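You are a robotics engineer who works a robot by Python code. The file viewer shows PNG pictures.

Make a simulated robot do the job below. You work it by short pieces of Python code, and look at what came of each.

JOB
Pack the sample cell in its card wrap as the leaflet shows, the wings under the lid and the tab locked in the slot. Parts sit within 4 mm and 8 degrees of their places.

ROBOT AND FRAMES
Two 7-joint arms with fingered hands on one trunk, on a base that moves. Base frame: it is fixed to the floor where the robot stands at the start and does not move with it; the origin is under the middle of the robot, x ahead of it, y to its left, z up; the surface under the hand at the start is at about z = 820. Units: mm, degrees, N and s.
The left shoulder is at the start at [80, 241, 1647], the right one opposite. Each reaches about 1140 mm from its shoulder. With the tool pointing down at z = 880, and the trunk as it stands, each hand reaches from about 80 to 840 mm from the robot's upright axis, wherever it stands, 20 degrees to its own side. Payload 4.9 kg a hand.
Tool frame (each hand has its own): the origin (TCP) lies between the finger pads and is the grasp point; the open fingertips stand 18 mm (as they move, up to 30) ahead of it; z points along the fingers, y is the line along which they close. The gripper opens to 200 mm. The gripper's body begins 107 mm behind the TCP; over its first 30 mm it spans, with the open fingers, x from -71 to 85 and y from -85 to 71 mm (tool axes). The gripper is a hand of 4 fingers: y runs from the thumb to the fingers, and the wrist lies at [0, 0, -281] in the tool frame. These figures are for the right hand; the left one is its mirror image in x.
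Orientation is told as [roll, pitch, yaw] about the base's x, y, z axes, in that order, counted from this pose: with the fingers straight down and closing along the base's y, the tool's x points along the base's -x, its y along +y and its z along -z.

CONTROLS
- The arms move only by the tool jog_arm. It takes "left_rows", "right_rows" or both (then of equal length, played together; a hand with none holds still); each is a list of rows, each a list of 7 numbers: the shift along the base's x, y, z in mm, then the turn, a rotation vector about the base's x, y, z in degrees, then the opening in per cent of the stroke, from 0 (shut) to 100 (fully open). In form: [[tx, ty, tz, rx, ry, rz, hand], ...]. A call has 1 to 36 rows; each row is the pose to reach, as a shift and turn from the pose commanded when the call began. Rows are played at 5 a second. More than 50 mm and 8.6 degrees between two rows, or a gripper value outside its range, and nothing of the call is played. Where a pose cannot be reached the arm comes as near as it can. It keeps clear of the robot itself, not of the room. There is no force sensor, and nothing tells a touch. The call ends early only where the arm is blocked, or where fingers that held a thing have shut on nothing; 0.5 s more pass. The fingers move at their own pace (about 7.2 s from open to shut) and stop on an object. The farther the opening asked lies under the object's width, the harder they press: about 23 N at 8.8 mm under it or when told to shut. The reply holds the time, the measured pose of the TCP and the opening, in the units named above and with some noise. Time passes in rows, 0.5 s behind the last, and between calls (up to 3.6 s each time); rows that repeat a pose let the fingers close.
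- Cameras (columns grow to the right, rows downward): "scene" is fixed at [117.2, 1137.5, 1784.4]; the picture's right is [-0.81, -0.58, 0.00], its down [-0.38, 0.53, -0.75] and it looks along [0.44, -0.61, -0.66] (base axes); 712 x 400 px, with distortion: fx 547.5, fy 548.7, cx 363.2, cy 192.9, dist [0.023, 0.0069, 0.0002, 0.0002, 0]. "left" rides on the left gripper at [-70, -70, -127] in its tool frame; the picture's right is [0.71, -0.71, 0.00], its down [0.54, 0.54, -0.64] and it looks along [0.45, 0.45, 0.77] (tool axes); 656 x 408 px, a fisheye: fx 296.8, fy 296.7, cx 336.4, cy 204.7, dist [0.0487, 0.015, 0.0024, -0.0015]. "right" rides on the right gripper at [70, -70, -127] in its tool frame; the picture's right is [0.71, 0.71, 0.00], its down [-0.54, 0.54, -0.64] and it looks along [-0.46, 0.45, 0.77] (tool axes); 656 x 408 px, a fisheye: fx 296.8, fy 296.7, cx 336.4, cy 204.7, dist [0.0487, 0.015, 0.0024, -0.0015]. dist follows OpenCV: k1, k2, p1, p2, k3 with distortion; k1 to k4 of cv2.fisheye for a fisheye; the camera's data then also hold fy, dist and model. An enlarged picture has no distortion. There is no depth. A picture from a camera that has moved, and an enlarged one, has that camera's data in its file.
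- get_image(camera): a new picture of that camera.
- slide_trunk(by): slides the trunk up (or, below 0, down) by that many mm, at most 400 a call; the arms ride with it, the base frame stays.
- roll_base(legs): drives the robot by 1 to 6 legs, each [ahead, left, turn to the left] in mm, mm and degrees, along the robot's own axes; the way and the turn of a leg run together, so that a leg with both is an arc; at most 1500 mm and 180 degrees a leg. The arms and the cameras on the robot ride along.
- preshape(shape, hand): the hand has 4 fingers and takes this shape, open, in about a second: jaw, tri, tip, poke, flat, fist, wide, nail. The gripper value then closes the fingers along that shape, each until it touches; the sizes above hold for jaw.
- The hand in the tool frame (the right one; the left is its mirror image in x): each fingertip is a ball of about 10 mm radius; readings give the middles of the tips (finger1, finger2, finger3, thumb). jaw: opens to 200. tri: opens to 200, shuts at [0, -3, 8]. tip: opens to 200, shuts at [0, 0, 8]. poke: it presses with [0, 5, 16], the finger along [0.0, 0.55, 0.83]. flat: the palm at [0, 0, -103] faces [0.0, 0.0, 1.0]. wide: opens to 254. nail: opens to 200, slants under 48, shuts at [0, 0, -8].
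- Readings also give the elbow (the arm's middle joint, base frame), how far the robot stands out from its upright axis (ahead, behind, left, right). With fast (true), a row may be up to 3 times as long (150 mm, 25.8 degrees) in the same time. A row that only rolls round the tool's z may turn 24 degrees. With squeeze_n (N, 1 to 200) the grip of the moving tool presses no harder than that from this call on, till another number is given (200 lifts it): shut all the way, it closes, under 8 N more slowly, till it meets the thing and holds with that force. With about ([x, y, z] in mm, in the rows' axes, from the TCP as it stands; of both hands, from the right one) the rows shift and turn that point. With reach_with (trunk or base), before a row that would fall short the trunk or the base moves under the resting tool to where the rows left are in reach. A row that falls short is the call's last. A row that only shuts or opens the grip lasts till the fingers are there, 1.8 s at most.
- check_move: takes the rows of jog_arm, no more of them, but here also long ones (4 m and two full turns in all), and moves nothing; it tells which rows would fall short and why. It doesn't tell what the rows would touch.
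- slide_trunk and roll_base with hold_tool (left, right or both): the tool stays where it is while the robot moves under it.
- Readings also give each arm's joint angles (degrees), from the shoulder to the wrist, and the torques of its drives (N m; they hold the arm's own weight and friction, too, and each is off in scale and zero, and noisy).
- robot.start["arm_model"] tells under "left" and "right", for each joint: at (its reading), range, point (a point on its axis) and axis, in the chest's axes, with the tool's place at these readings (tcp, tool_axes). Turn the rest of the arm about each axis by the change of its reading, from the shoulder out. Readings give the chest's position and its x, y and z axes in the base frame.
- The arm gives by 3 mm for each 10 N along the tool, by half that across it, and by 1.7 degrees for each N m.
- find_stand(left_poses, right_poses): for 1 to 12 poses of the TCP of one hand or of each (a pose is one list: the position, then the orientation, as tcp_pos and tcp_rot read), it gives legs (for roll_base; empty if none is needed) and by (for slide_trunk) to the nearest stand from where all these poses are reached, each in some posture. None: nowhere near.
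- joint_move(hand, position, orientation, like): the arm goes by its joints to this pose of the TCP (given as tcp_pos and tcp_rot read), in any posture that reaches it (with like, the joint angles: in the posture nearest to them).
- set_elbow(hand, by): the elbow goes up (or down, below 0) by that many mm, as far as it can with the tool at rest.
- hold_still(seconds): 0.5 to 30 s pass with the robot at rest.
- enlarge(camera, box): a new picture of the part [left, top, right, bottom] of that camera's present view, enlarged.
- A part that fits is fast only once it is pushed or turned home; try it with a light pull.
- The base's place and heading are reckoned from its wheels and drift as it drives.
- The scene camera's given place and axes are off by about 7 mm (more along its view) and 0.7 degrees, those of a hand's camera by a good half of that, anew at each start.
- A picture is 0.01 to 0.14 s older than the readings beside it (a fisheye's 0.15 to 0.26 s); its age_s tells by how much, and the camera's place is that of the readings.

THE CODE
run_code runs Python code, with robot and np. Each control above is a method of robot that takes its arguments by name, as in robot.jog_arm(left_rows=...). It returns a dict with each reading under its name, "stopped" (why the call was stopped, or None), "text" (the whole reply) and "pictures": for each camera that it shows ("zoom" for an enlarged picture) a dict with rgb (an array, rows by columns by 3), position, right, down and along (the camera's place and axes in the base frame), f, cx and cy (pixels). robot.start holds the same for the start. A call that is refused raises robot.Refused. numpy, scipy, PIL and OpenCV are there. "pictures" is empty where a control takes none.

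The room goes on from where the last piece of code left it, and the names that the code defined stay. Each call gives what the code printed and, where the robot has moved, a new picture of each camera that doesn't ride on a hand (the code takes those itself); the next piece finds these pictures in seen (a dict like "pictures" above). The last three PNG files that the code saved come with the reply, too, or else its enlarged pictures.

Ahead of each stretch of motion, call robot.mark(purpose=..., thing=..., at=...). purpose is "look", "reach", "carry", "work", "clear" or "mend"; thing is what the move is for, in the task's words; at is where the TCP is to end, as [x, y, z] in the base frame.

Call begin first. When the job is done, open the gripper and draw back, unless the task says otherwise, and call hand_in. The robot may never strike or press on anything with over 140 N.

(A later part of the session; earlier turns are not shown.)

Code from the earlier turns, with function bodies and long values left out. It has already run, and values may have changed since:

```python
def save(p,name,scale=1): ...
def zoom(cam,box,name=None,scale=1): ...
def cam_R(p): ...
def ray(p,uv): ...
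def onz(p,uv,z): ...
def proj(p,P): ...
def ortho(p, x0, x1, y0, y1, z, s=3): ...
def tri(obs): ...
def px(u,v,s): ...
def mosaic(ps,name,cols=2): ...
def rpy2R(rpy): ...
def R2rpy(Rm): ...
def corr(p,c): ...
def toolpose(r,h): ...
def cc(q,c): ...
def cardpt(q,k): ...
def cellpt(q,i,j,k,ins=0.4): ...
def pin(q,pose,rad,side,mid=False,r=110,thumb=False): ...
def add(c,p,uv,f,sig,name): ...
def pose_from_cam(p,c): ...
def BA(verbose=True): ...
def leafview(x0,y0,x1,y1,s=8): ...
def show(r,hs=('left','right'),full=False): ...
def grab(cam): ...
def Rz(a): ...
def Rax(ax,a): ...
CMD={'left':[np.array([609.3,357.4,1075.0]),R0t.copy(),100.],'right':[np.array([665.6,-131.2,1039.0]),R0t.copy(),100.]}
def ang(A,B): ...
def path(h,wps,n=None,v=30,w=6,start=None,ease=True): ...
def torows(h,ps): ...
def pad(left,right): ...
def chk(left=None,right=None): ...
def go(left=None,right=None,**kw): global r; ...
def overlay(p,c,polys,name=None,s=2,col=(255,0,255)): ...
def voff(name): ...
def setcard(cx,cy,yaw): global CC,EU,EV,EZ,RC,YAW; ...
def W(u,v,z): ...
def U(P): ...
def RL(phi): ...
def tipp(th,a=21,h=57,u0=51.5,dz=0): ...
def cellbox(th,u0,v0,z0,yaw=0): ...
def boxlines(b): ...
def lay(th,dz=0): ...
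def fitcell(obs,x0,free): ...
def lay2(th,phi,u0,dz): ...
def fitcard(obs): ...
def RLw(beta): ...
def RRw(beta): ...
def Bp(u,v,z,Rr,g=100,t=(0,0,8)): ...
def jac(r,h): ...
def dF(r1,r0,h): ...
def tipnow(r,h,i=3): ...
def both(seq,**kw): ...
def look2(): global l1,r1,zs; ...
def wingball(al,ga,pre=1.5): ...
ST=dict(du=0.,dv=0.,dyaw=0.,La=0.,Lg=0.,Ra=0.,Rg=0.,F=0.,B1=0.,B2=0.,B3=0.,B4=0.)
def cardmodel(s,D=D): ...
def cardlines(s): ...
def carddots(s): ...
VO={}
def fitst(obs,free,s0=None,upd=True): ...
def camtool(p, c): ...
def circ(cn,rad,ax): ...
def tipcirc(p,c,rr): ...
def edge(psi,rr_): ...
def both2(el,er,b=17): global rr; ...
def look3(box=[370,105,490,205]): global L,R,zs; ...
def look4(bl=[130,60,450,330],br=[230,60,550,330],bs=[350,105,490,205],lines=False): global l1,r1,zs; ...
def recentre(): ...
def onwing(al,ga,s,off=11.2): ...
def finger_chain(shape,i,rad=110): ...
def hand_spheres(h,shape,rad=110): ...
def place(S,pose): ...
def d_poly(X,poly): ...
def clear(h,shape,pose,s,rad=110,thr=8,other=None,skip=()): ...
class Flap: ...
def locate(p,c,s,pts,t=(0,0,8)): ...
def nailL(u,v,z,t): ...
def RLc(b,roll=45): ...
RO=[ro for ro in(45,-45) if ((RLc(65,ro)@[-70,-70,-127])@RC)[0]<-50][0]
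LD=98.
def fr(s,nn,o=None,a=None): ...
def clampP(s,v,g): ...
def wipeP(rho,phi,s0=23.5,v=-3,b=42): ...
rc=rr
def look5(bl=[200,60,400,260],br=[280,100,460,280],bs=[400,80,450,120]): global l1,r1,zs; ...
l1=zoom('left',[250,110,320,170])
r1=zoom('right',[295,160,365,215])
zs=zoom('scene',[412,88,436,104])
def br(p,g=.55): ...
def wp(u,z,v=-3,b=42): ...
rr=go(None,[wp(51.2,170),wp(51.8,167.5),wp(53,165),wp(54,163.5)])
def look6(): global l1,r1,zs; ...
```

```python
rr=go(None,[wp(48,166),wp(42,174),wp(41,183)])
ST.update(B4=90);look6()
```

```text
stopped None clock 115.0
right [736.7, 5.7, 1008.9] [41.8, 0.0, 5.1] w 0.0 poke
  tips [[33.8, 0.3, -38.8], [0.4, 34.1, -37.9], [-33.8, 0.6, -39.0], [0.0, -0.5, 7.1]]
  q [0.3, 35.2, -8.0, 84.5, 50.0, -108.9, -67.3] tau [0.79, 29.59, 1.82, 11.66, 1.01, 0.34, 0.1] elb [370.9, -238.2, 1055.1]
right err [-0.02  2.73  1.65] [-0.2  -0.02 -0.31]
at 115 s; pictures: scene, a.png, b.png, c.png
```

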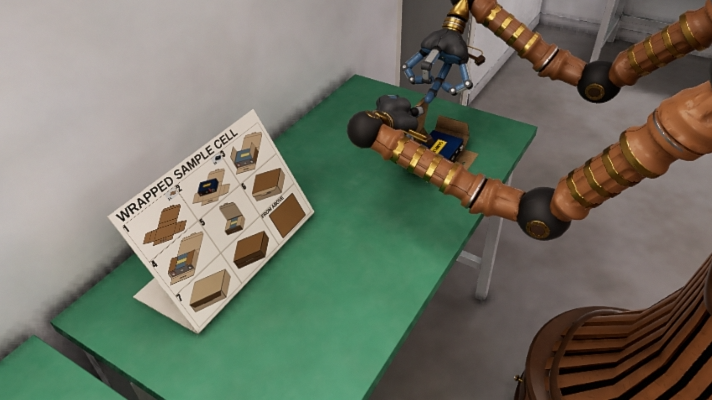

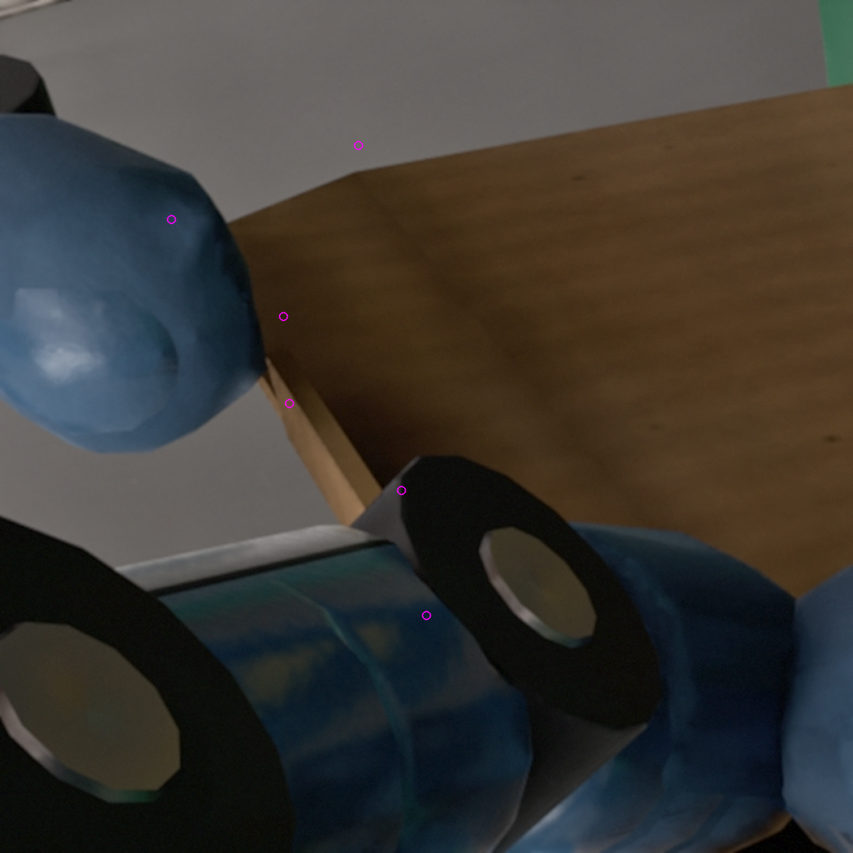

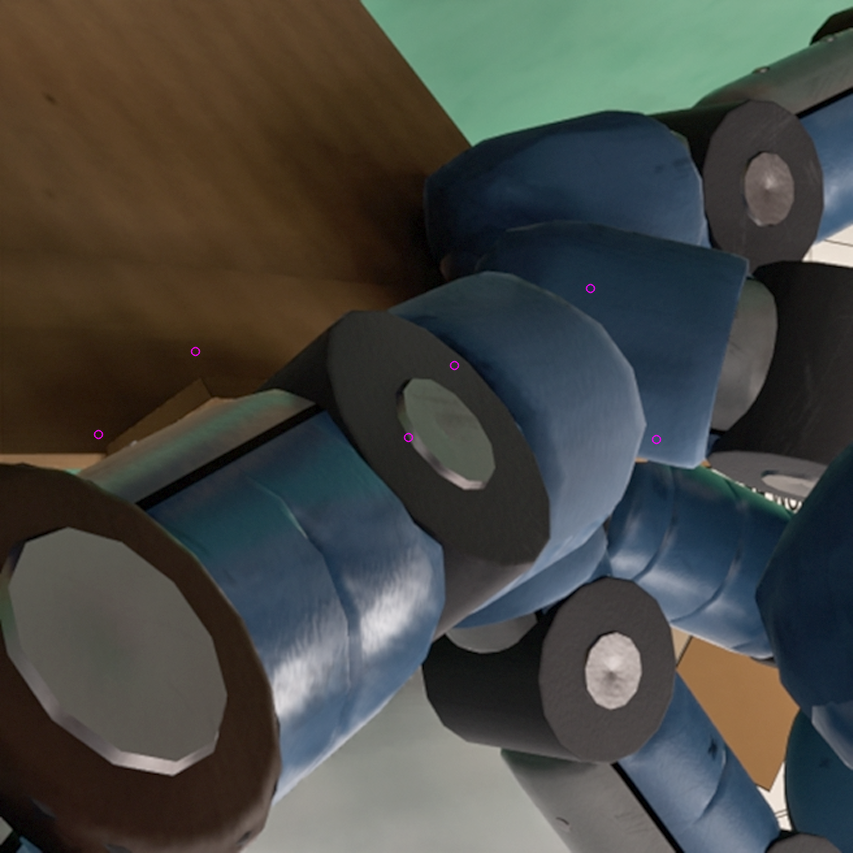

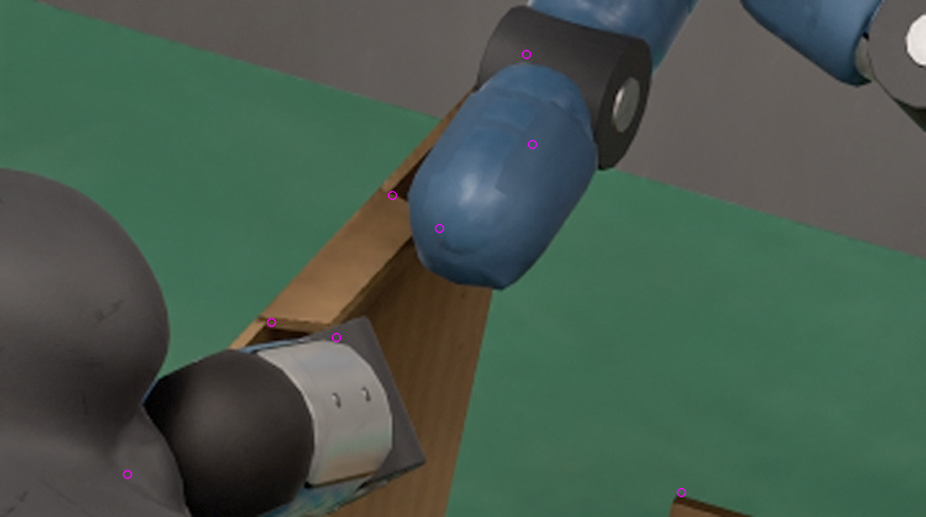

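```python
rr=go(None,[wp(49,181),wp(52.5,175),wp(52.5,170),wp(53.5,165.5),wp(55.5,162.5),wp(57.5,161),wp(57.5,161),wp(50,163),wp(42,171),wp(46,186),wp(64,191),wp(80,182),wp(85,170)])
ST.update(B4=90,B2=46);look6()
```

```text
stopped None clock 118.1
right [781.1, 8.4, 996.2] [42.0, 0.0, 5.2] w 0.0 poke
  tips [[33.8, 0.3, -38.8], [0.4, 34.1, -37.9], [-33.8, 0.6, -39.0], [0.0, -0.5, 7.1]]
  q [0.0, 40.4, -8.4, 73.4, 49.6, -104.8, -71.6] tau [2.19, 32.95, 2.81, 12.92, 0.85, 0.3, -0.07] elb [401.9, -237.0, 1080.4]
right err [0.57 1.29 1.95] [ 0.   -0.   -0.21]
at 118 s; pictures: scene, a.png, b.png, c.png
```

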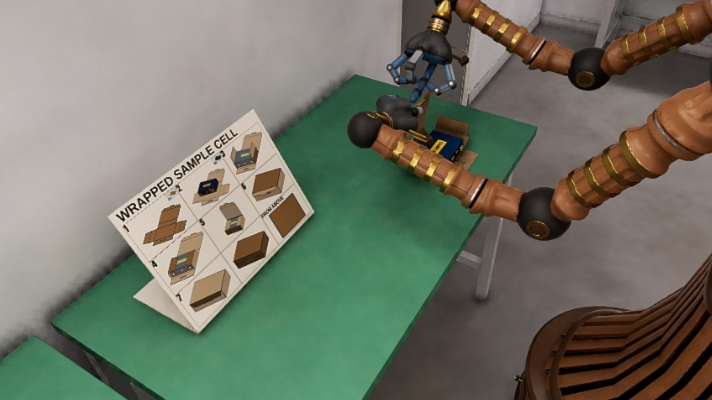

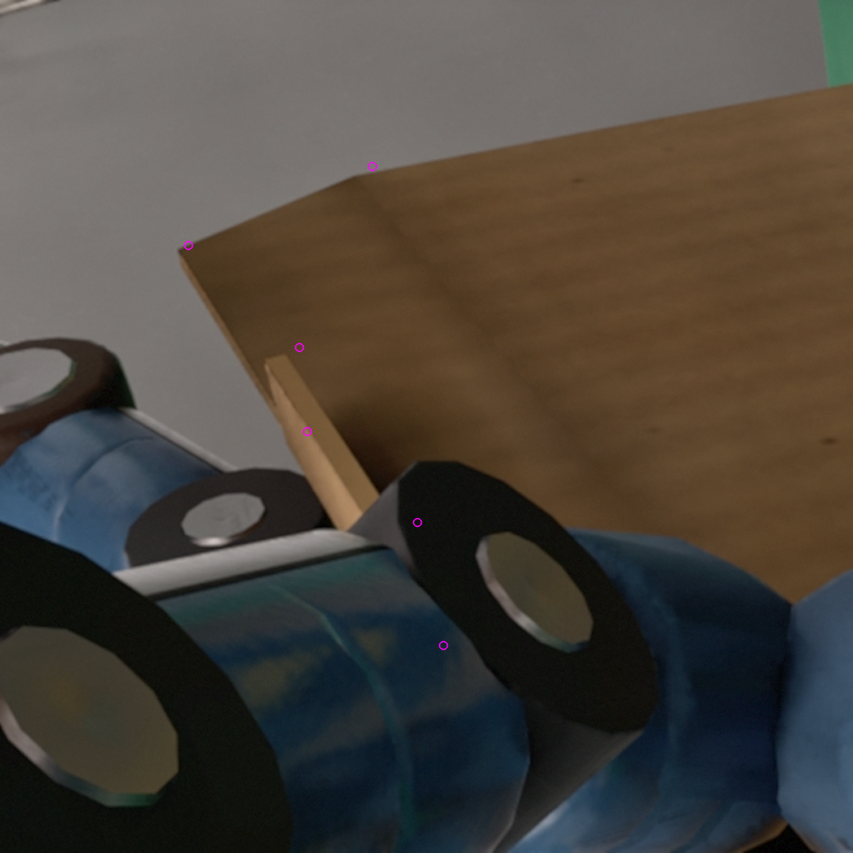

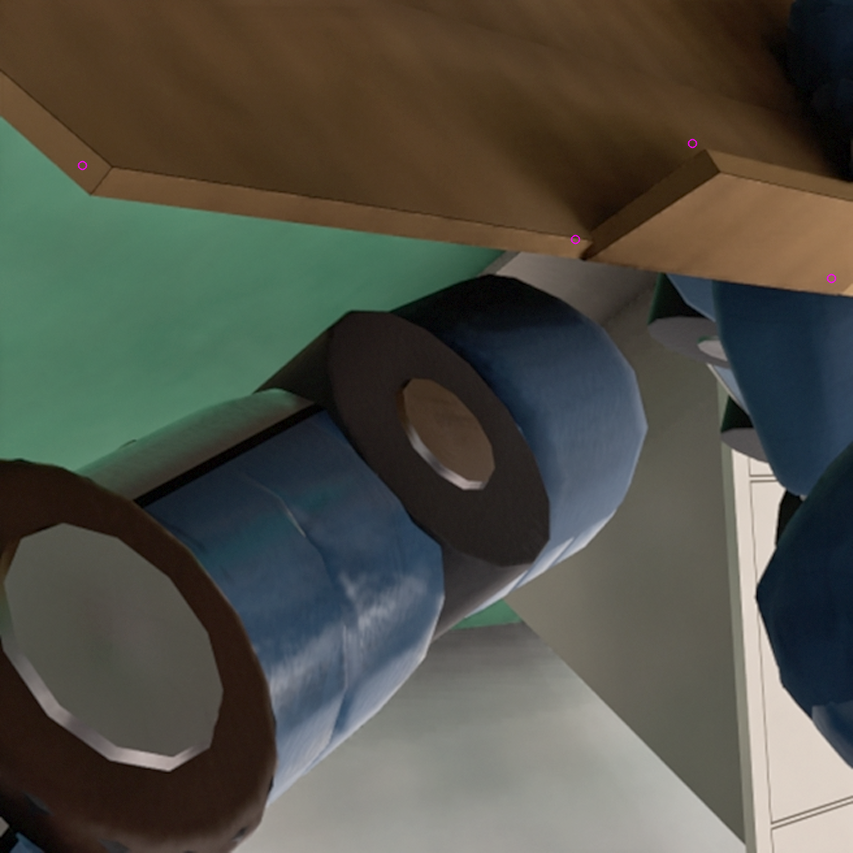

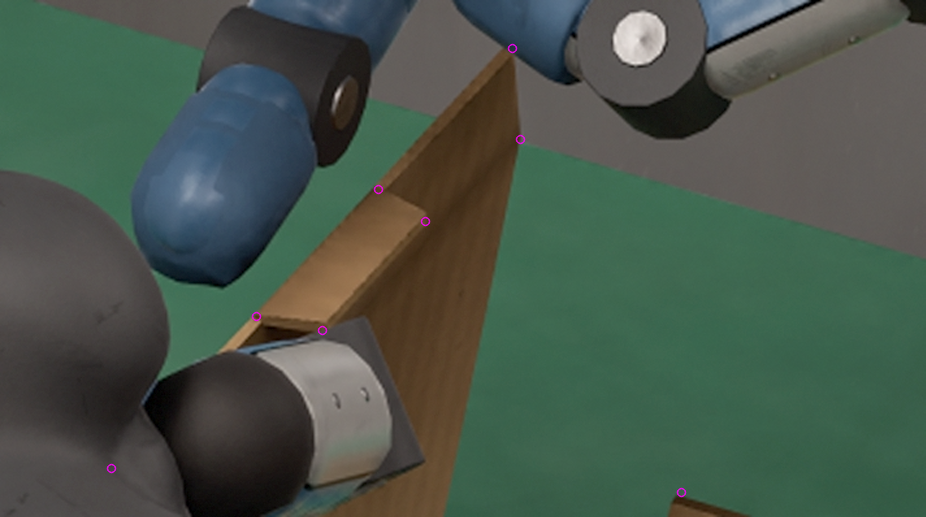

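```python
ST.update(B4=85,B2=47)
def clampP(s,v,g,b=65): p=fr(s,0);return Bp(p[0]+.5,v,p[1]+.4,Rax(EV,-(LD-90))@RLc(b,RO),g)
for s_,v_,b_ in[(-42,60,65),(-46,60,65),(-50,60,65),(-46,60,58),(-46,64,58)]:
    print(s_,v_,b_,[x for x in clear('left','jaw',clampP(s_,v_,0,b_),dict(ST,B3=148),rad=12,other=('right','poke',wipeP(23,120,0),0),thr=8) if 'lid' not in x],[x for x in clear('left','jaw',clampP(s_,v_,0,b_),ST,rad=22,thr=6) if 'L' in x])
for phi in(-25,0,30,60,90,105,120):
    print(phi,clear('right','poke',wipeP(23.5,phi,0),dict(ST,B3=phi+27),thr=6,skip=['th.2']))
```

```text
-42 60 65 ['f1.1-lip -0', 'f1.2-lip -2'] []
-46 60 65 ['f1.1-lip 2', 'f1.2-lip 1'] ['th.1-Lwing 3']
-50 60 65 ['th.1-Lwing 8', 'f1.1-lip 4', 'f1.2-lip 5'] ['th.1-Lwing -0']
-46 60 58 ['f1.1-lip -2', 'f1.2-lip -0'] []
-46 64 58 ['f1.1-lip 1', 'f1.2-lip 1'] []
-25 ['th.1-lip 0', 'th.1-tab 1']
0 ['th.1-lip 2', 'th.1-tab 3']
30 ['th.1-lip 4', 'th.1-tab 5']
60 ['th.1-lip 4', 'th.1-tab 6']
90 ['th.1-lip 3', 'th.1-tab 5']
105 ['th.1-lip 2', 'th.1-tab 5']
120 ['th.0-lid 6', 'th.1-lid 5', 'th.0-lip 6', 'th.1-lip 0', 'th.1-tab 4']
at 118 s; pictures: none, as the robot has not moved
```

```python
robot.mark(purpose='work',thing='lip of the card wrap',at=wipeP(22,115,0)[0].tolist())
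pl=[clampP(7.5,55,10)];pl+=path('left',[clampP(-46,61,10)],start=pl[0],n=5)+[clampP(-46,61,0)]
rr=go(pl,None,squeeze_n=15);rc=rr
def lipw(phi,rho=22.5):
    p=wipeP(rho,phi,0);p[0]=p[0]-[0,0,np.interp(phi,[-30,20,90,130],[0,3.5,3.5,2])];return p
rr=go(None,[lipw(a) for a in(-32,-17,-2,13,28,43,58,73,88,100)]);print(tipnow(rr,'right'),dF(rr,rc,'right'))
ST.update(B3=128);look4(bl=[130,40,380,260],br=[250,100,460,280],bs=[395,85,455,130])
```

```text
stopped None clock 121.8
left [759.7, 80.8, 921.6] [60.3, -32.6, -153.8] w 4.6 jaw
  tips [[-12.0, -0.5, 8.6], [1.4, 10.8, 7.4], [10.9, 0.4, 7.9], [0.5, -11.0, 8.0]]
  q [5.7, 25.2, 3.8, 75.3, 64.0, -94.4, -44.6] tau [1.97, 26.76, 1.36, 13.65, 1.87, 0.29, 0.13] elb [308.8, 268.4, 1007.7]
left err [-1.69 -1.45 -1.1 ] [-0.09  0.15  0.07]
stopped None clock 124.3
right [742.3, 4.1, 964.3] [42.1, -0.2, 5.0] w 0.0 poke
  tips [[33.8, 0.3, -38.8], [0.4, 34.1, -37.9], [-33.8, 0.6, -39.0], [0.0, 2.0, 7.2]]
  q [0.8, 33.8, -8.7, 80.5, 49.1, -104.9, -71.4] tau [0.01, 22.58, 0.13, 9.87, 0.12, -1.79, -0.12] elb [361.6, -237.2, 1047.0]
right err [1.4  0.74 3.93] [ 0.12 -0.19 -0.41]
[ 46.72  -1.44 142.  ] [ 6.25 -1.48  9.74]
at 124 s; pictures: scene, a.png, b.png, c.png
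```

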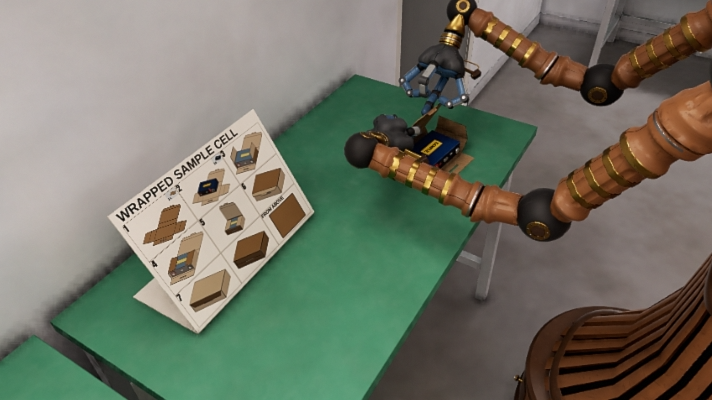

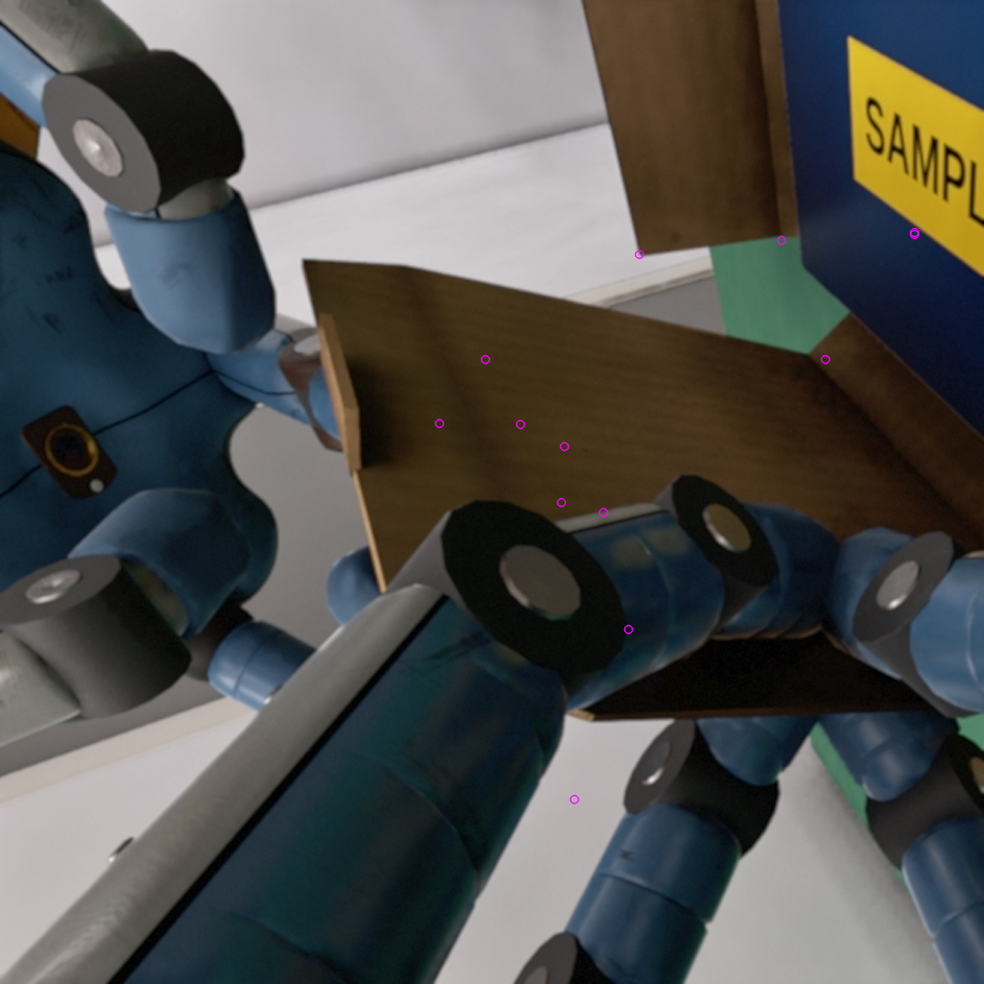

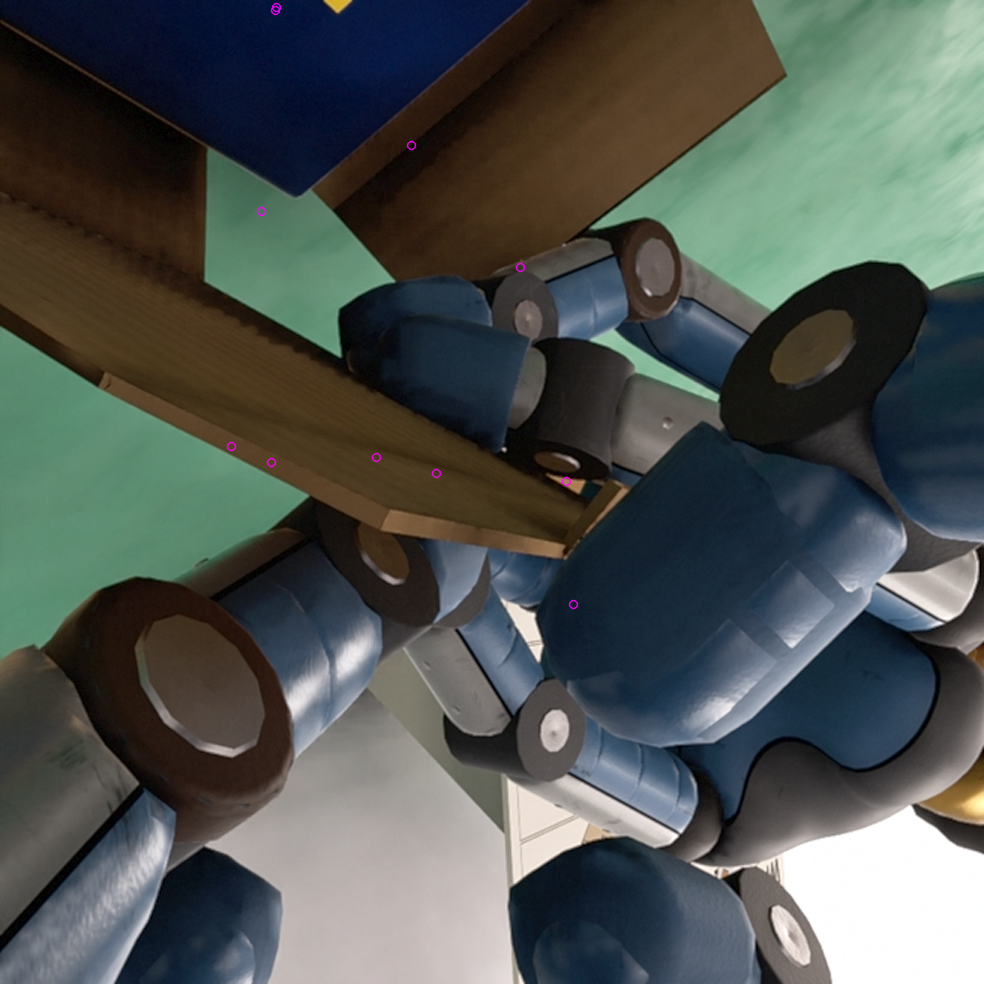

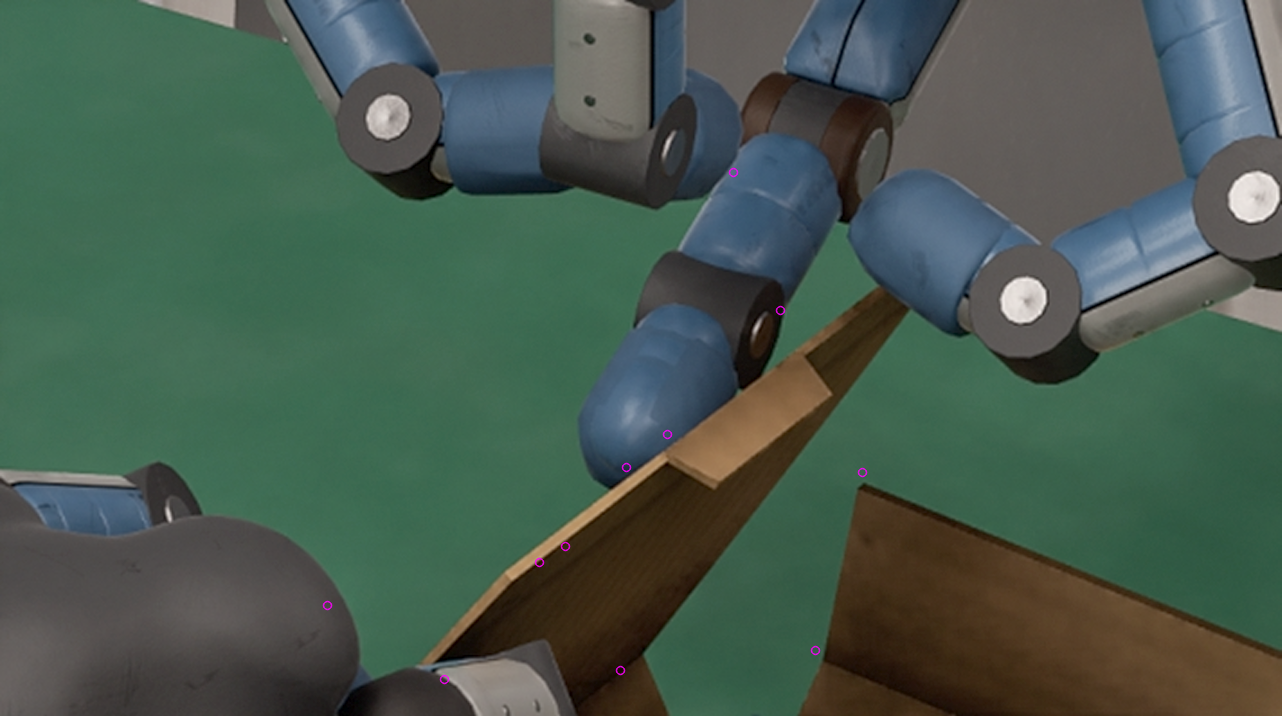

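```python
ST.update(B3=10);zs=zoom('scene',[390,95,490,185]);overlay(zs,'S',carddots(ST),'c.png',1.8);L=grab('left');R=grab('right');mosaic([overlay(L,'L',carddots(ST),s=1.5),overlay(R,'R',carddots(ST),s=1.5)],'a.png',1);print(dF(rr,rc,'left'),rr['left_fingertips'])
```

```text
[-4.86 -0.06 -6.83] [[-12.0, -4.1, 8.4], [-2.1, 8.2, 6.7], [11.4, 1.8, 8.1], [-0.2, -12.0, 8.0]]
at 124 s; pictures: c.png, a.png
```

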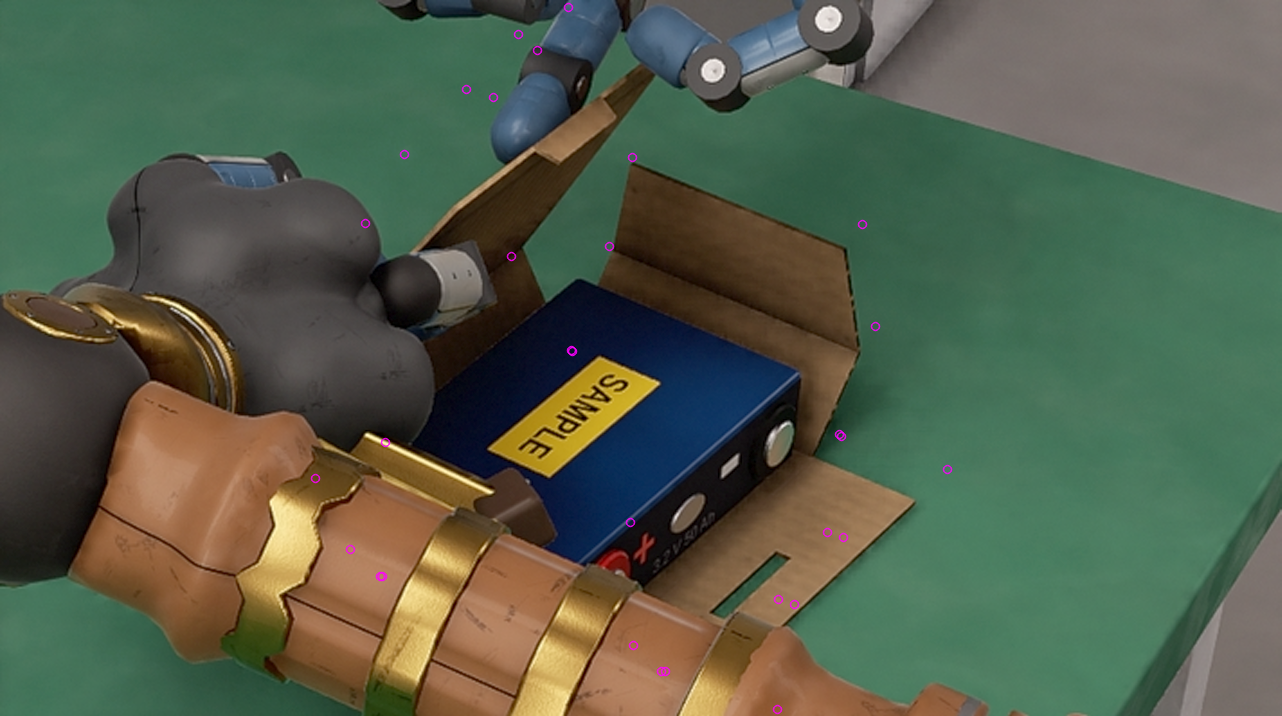

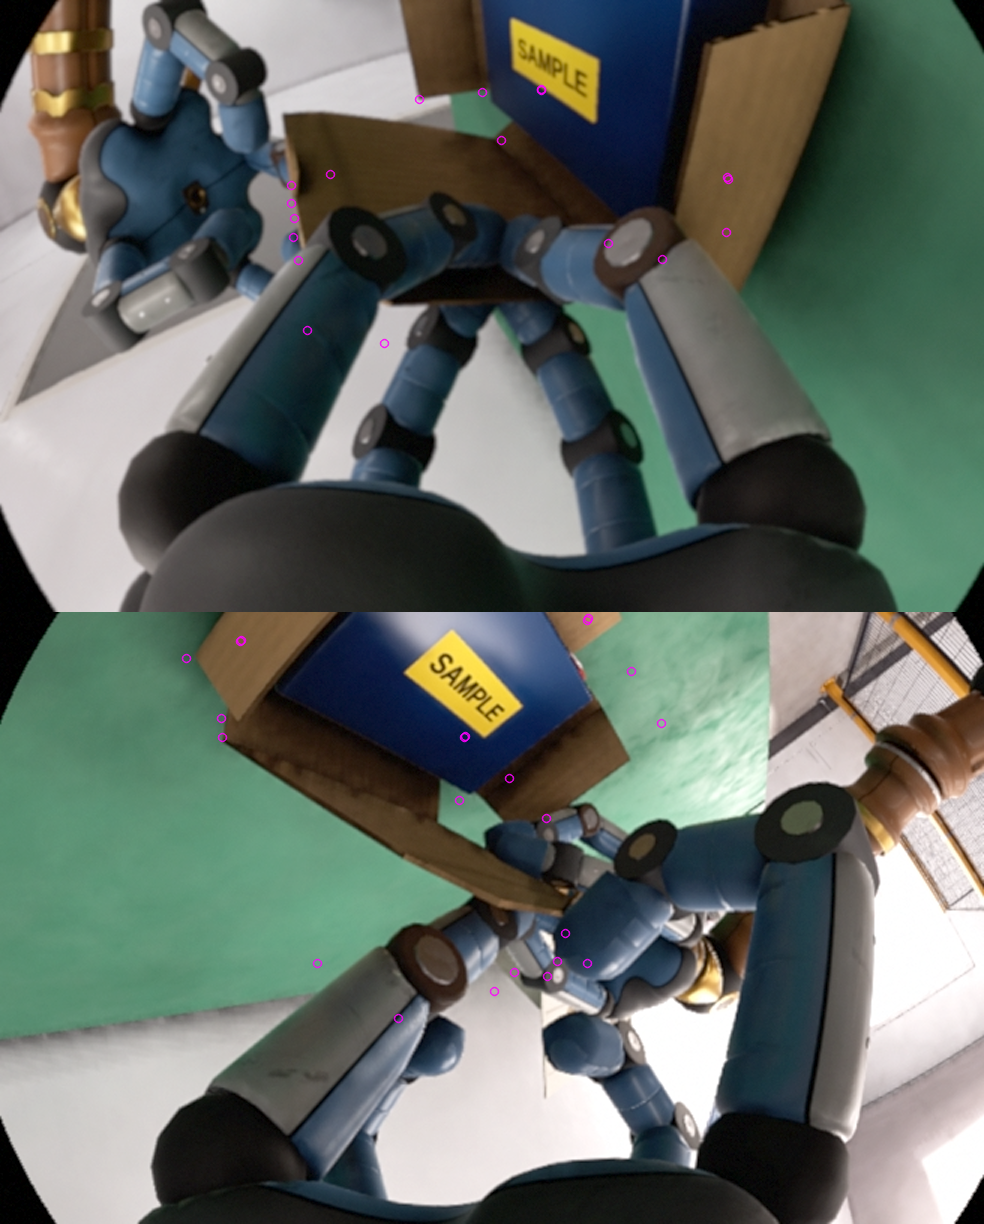

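```python
robot.mark(purpose='mend',thing='lip of the card wrap',at=wp(72,192,20,36)[0].tolist())
rr=go(None,[wp(52,146),wp(64,156),wp(78,172,5,40),wp(74,192,20,36)]);print(dF(rr,rc,'left'),rr['left_fingertips'])
ST.update(B3=0,dyaw=-12,du=5,dv=10);look4(bl=[160,0,560,260],br=[160,0,460,280],bs=[385,85,490,185])
```

```text
stopped None clock 125.6
right [767.4, 32.4, 1018.2] [36.2, 0.1, 5.3] w 0.0 poke
  tips [[33.8, 0.3, -38.8], [0.4, 34.1, -37.9], [-33.8, 0.6, -39.0], [-1.0, 0.1, 8.2]]
  q [-2.0, 41.2, -11.1, 78.1, 45.8, -107.6, -65.7] tau [1.77, 31.8, 2.61, 12.11, 0.75, 0.32, -0.04] elb [402.8, -222.0, 1086.9]
right err [0.06 2.78 1.43] [ 0.19  0.12 -0.11]
[ 1.35 -2.02  2.55] [[-12.5, -2.5, 7.6], [-1.4, 8.8, 7.5], [11.4, 1.8, 8.1], [-0.2, -9.9, 6.6]]
at 126 s; pictures: scene, a.png, b.png, c.png
```

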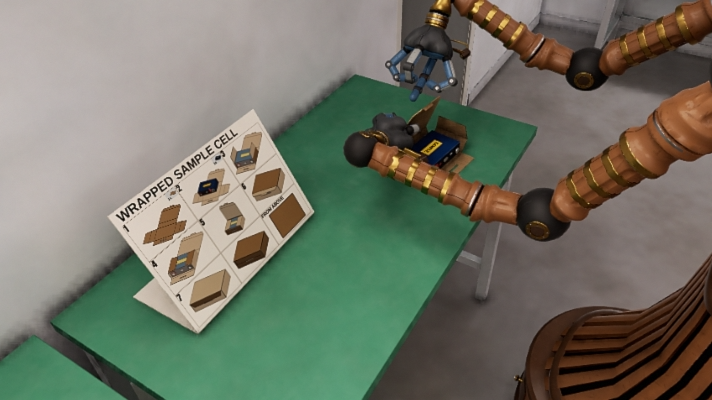

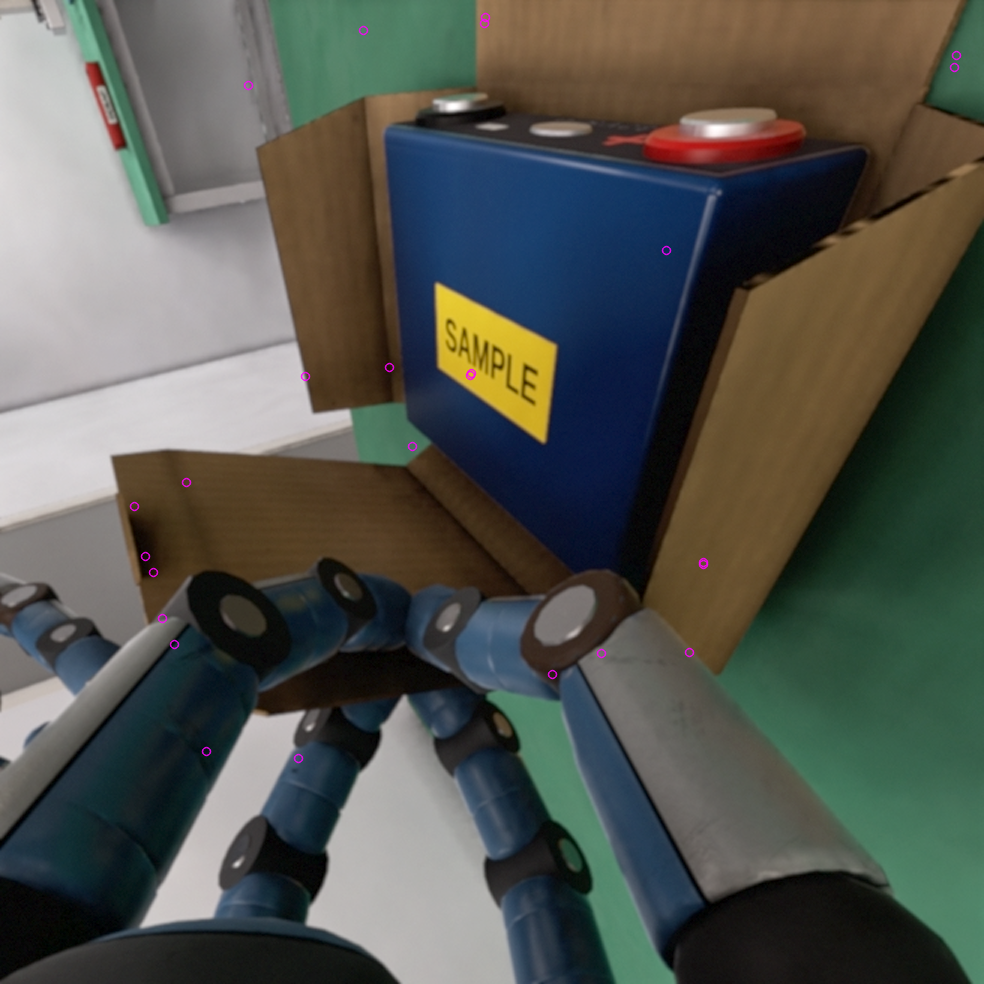

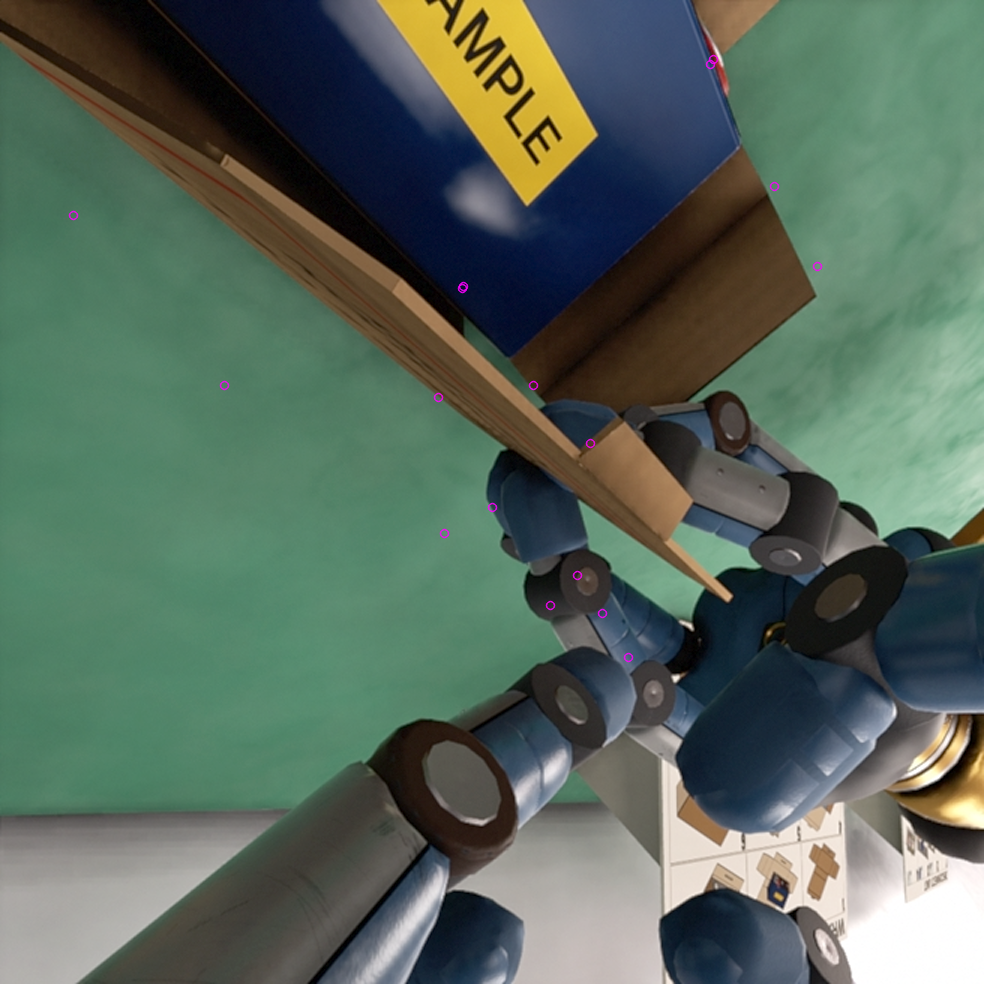

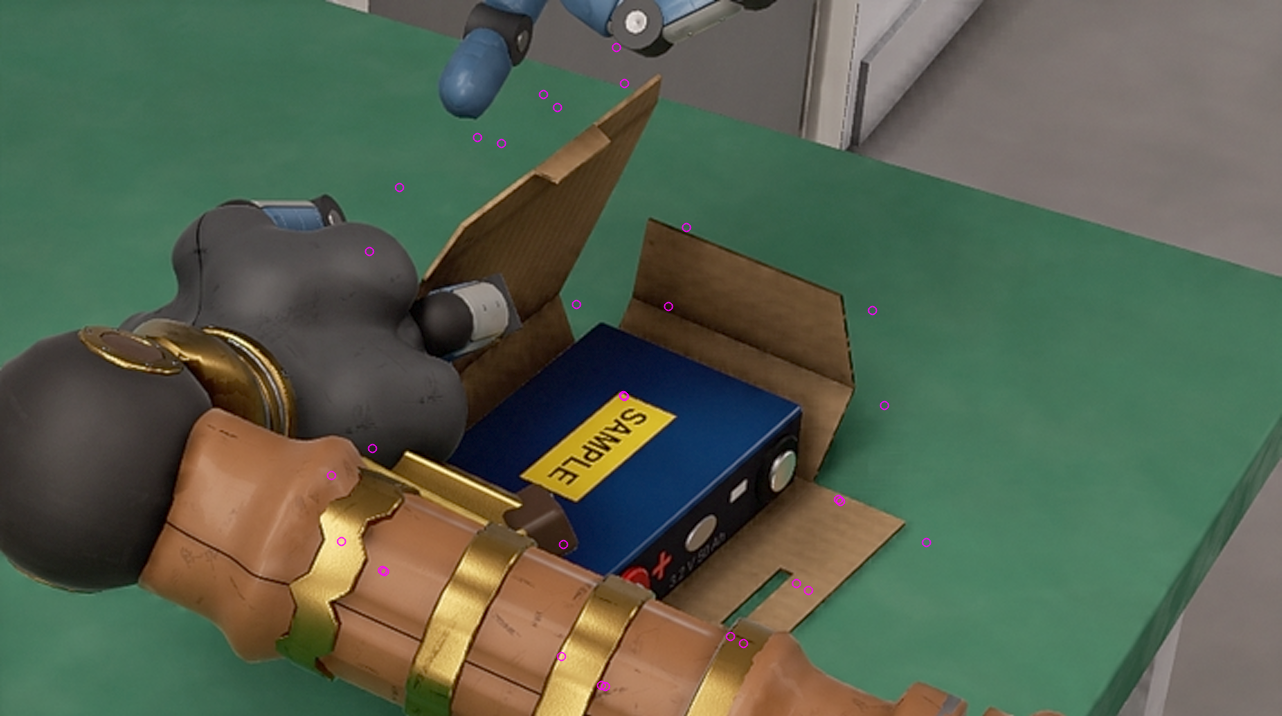

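```python
pR={'Lw_f':(816,296),'lipR':(396,286),'lidR':(224,160),'tabR0':(581,459),'tabR':(620,421),'tabL':(691,501),'lipL':(730,600)}
pL={'Rw_b':(313,412),'Rw_f':(257,149),'Rc_f':(364,97),'Lw_f':(742,290),'Lc_b':(722,674),'bLf':(922,105),'lipR':(111,456),'lidR':(170,450),'bkR':(406,465)}
pS={'tabR':(609,141),'tabL':(557,182),'fR':(905,522),'Rw_b':(650,219),'Rw_f':(842,295),'Rc_f':(855,385),'bRf':(816,480),'lipR':(660,75),'sbR':(793,574)}
fitst([(zs,'S',1.8,pS),(r1,'R',1.5,pR),(l1,'L',1.5,pL)],['du','dv','dyaw','B1','B2','B3','B4','La','Ra','Lg'])
recentre();print(CC,YAW);locate(l1,'L',1.5,pL);locate(r1,'R',1.5,pR)
m=cardmodel(ST);print([U(m[k]) for k in('bkL','lidL','lipL','tabL')])
def sh(p,c): return dict(p,position=np.array(p['position'])+VO[c])
fitcell([(sh(zs,'S'),'S',1.8,{(1,0,-1):(603,322),(1,1,-1):(803,406),(0,1,-1):(798,479)}),(sh(l1,'L'),'L',1.5,{(1,1,-1):(385,126),(1,0,-1):(406,421),(0,1,1):(868,145),(1,1,1):(722,180)}),(sh(r1,'R'),'R',1.5,{(1,0,1):(509,359),(1,1,1):(741,145)})],[90,52,0,.7,0],[1,2,4]);
print(clear('left','jaw',CMD['left'],ST,rad=12,thr=8))
```

```text
{'du': 13.64, 'dv': 9.45, 'dyaw': -8.61, 'B1': 63.19, 'B2': 46.79, 'B3': 1.51, 'B4': 85.08, 'La': 38.64, 'Ra': 51.19, 'Lg': 50.88} res [-0.1  0.3  0.1 -0.5 -0.1  0.1 -0.  -0.5  0.  -0.2  0.2  0.9 -0.8  0.9  0.4 -0.3  0.1 -0.1 -0.2 -0.3  0.2  0.2 -0.4  0.1 -0.3 -0.3  0.1  0.1 -0.2 -0.2  0.6 -0.  -0.1
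  0.6 -0.1 -0.2 -0.1 -0.2  0.2  0.2 -0.3 -0.3 -0.2 -0.2 -0.3  0.3  0.4 -0.3  0.5  0. ] voff [ 0.1  0.5 -0.4 -0.3 -0.  -0.9 -0.1 -3.  -2.4]
[707.8   18.11 818.3 ] -3.1999999999999993
left true [ 51.58  57.87 100.75] cmd [ 51.47  59.93 101.05] diff [ 0.11 -2.06 -0.3 ] res [-0.1  0.6 -0.1 -0.2 -0.1 -0.2  0.2  0.2 -0.3 -0.3 -0.2 -0.2 -0.3  0.3  0.4 -0.3  0.4  0. ]
right true [ 58.33  18.02 190.82] cmd [ 58.1   19.47 192.  ] diff [ 0.23 -1.45 -1.18] res [-0.2 -0.2  0.2  0.3 -0.3  0.2 -0.3 -0.2  0.1  0.2 -0.2 -0.2  0.6 -0. ]
[array([73.98, 79.  , 39.06]), array([ 35.31,  79.  , 145.44]), array([ 26.7 ,  66.5 , 167.31]), array([ 17.78,  17.2 , 164.66])]
[90.   49.22 -0.66  0.7   0.09] res [-0.3  -0.94  1.11 -0.68 -0.65  0.81 -0.84  0.3   0.45 -0.6   1.29  0.53 -0.99 -0.07 -0.01  0.57  0.33 -0.44]
['f1.1-lid -5', 'f1.2-lid -5', 'f2.1-lid -3', 'f2.2-lid -3', 'f3.1-lid -4', 'f3.2-lid -6', 'th.1-lid -0', 'th.2-lid -1', 'f1.1-lip 6']
at 126 s; pictures: none, as the robot has not moved
```

```python
pl=path('left',[clampP(-47.5,60,0)],n=7)
prr=path('right',[wp(63.5,184,32,36)],n=7)
for t in (0,.5,1): print(clear('right','poke',Bp(63.5-22*t,32,180-45*t,Rax(EV,-40*t)@RRw(36)),dict(ST,B1=51,B2=47,B3=140*t),other=('left','jaw',pl[-1],12),skip=['th.2'],thr=6))
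chk(pl,prr);rr=go(pl,prr);rc=rr
ST.update(B1=51,B2=47,La=49);look4(bl=[160,0,560,260],br=[260,100,440,260],bs=[385,85,490,185])
```

```text
[]
['th.1-lip 3', 'th.1-tab 3']
[]
7 every row is in reach
left fingertips at the last pose, as now bent (base frame): [[773.0, 72.0, 922.0], [789.0, 72.0, 925.0], [795.0, 76.0, 913.0], [778.0, 78.0, 911.0]]
right fingertips at the last pose, as now bent (base frame): [[738.0, 22.0, 1041.0], [773.0, 49.0, 1060.0], [806.0, 19.0, 1041.0], [773.0, 48.0, 1003.0]]
stopped None clock 127.3
left [784.3, 79.8, 921.2] [60.4, -32.7, -162.6] w 4.5 jaw
  tips [[-11.1, -0.5, 8.0], [1.6, 9.7, 6.8], [12.1, -1.7, 8.2], [0.0, -10.7, 6.8]]
  q [6.6, 34.7, 2.0, 59.6, 64.6, -98.9, -53.3] tau [2.56, 29.71, 1.77, 14.02, 1.44, -0.01, 0.09] elb [366.2, 274.7, 1050.8]
right [774.0, 43.0, 1009.6] [36.0, 0.2, -3.3] w 0.0 poke
  tips [[33.8, 0.3, -38.8], [0.4, 34.1, -37.9], [-33.8, 0.6, -39.0], [-1.0, 0.1, 8.2]]
  q [-3.2, 38.7, -10.5, 81.5, 42.5, -103.7, -58.2] tau [1.36, 32.24, 2.45, 12.99, 0.7, 0.49, 0.03] elb [390.0, -214.2, 1074.2]
left err [-0.38 -1.37 -0.01] [-0.18  0.23 -0.07]
right err [1.27 1.18 0.83] [ 0.01  0.2  -0.1 ]
at 127 s; pictures: scene, a.png, b.png, c.png
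```

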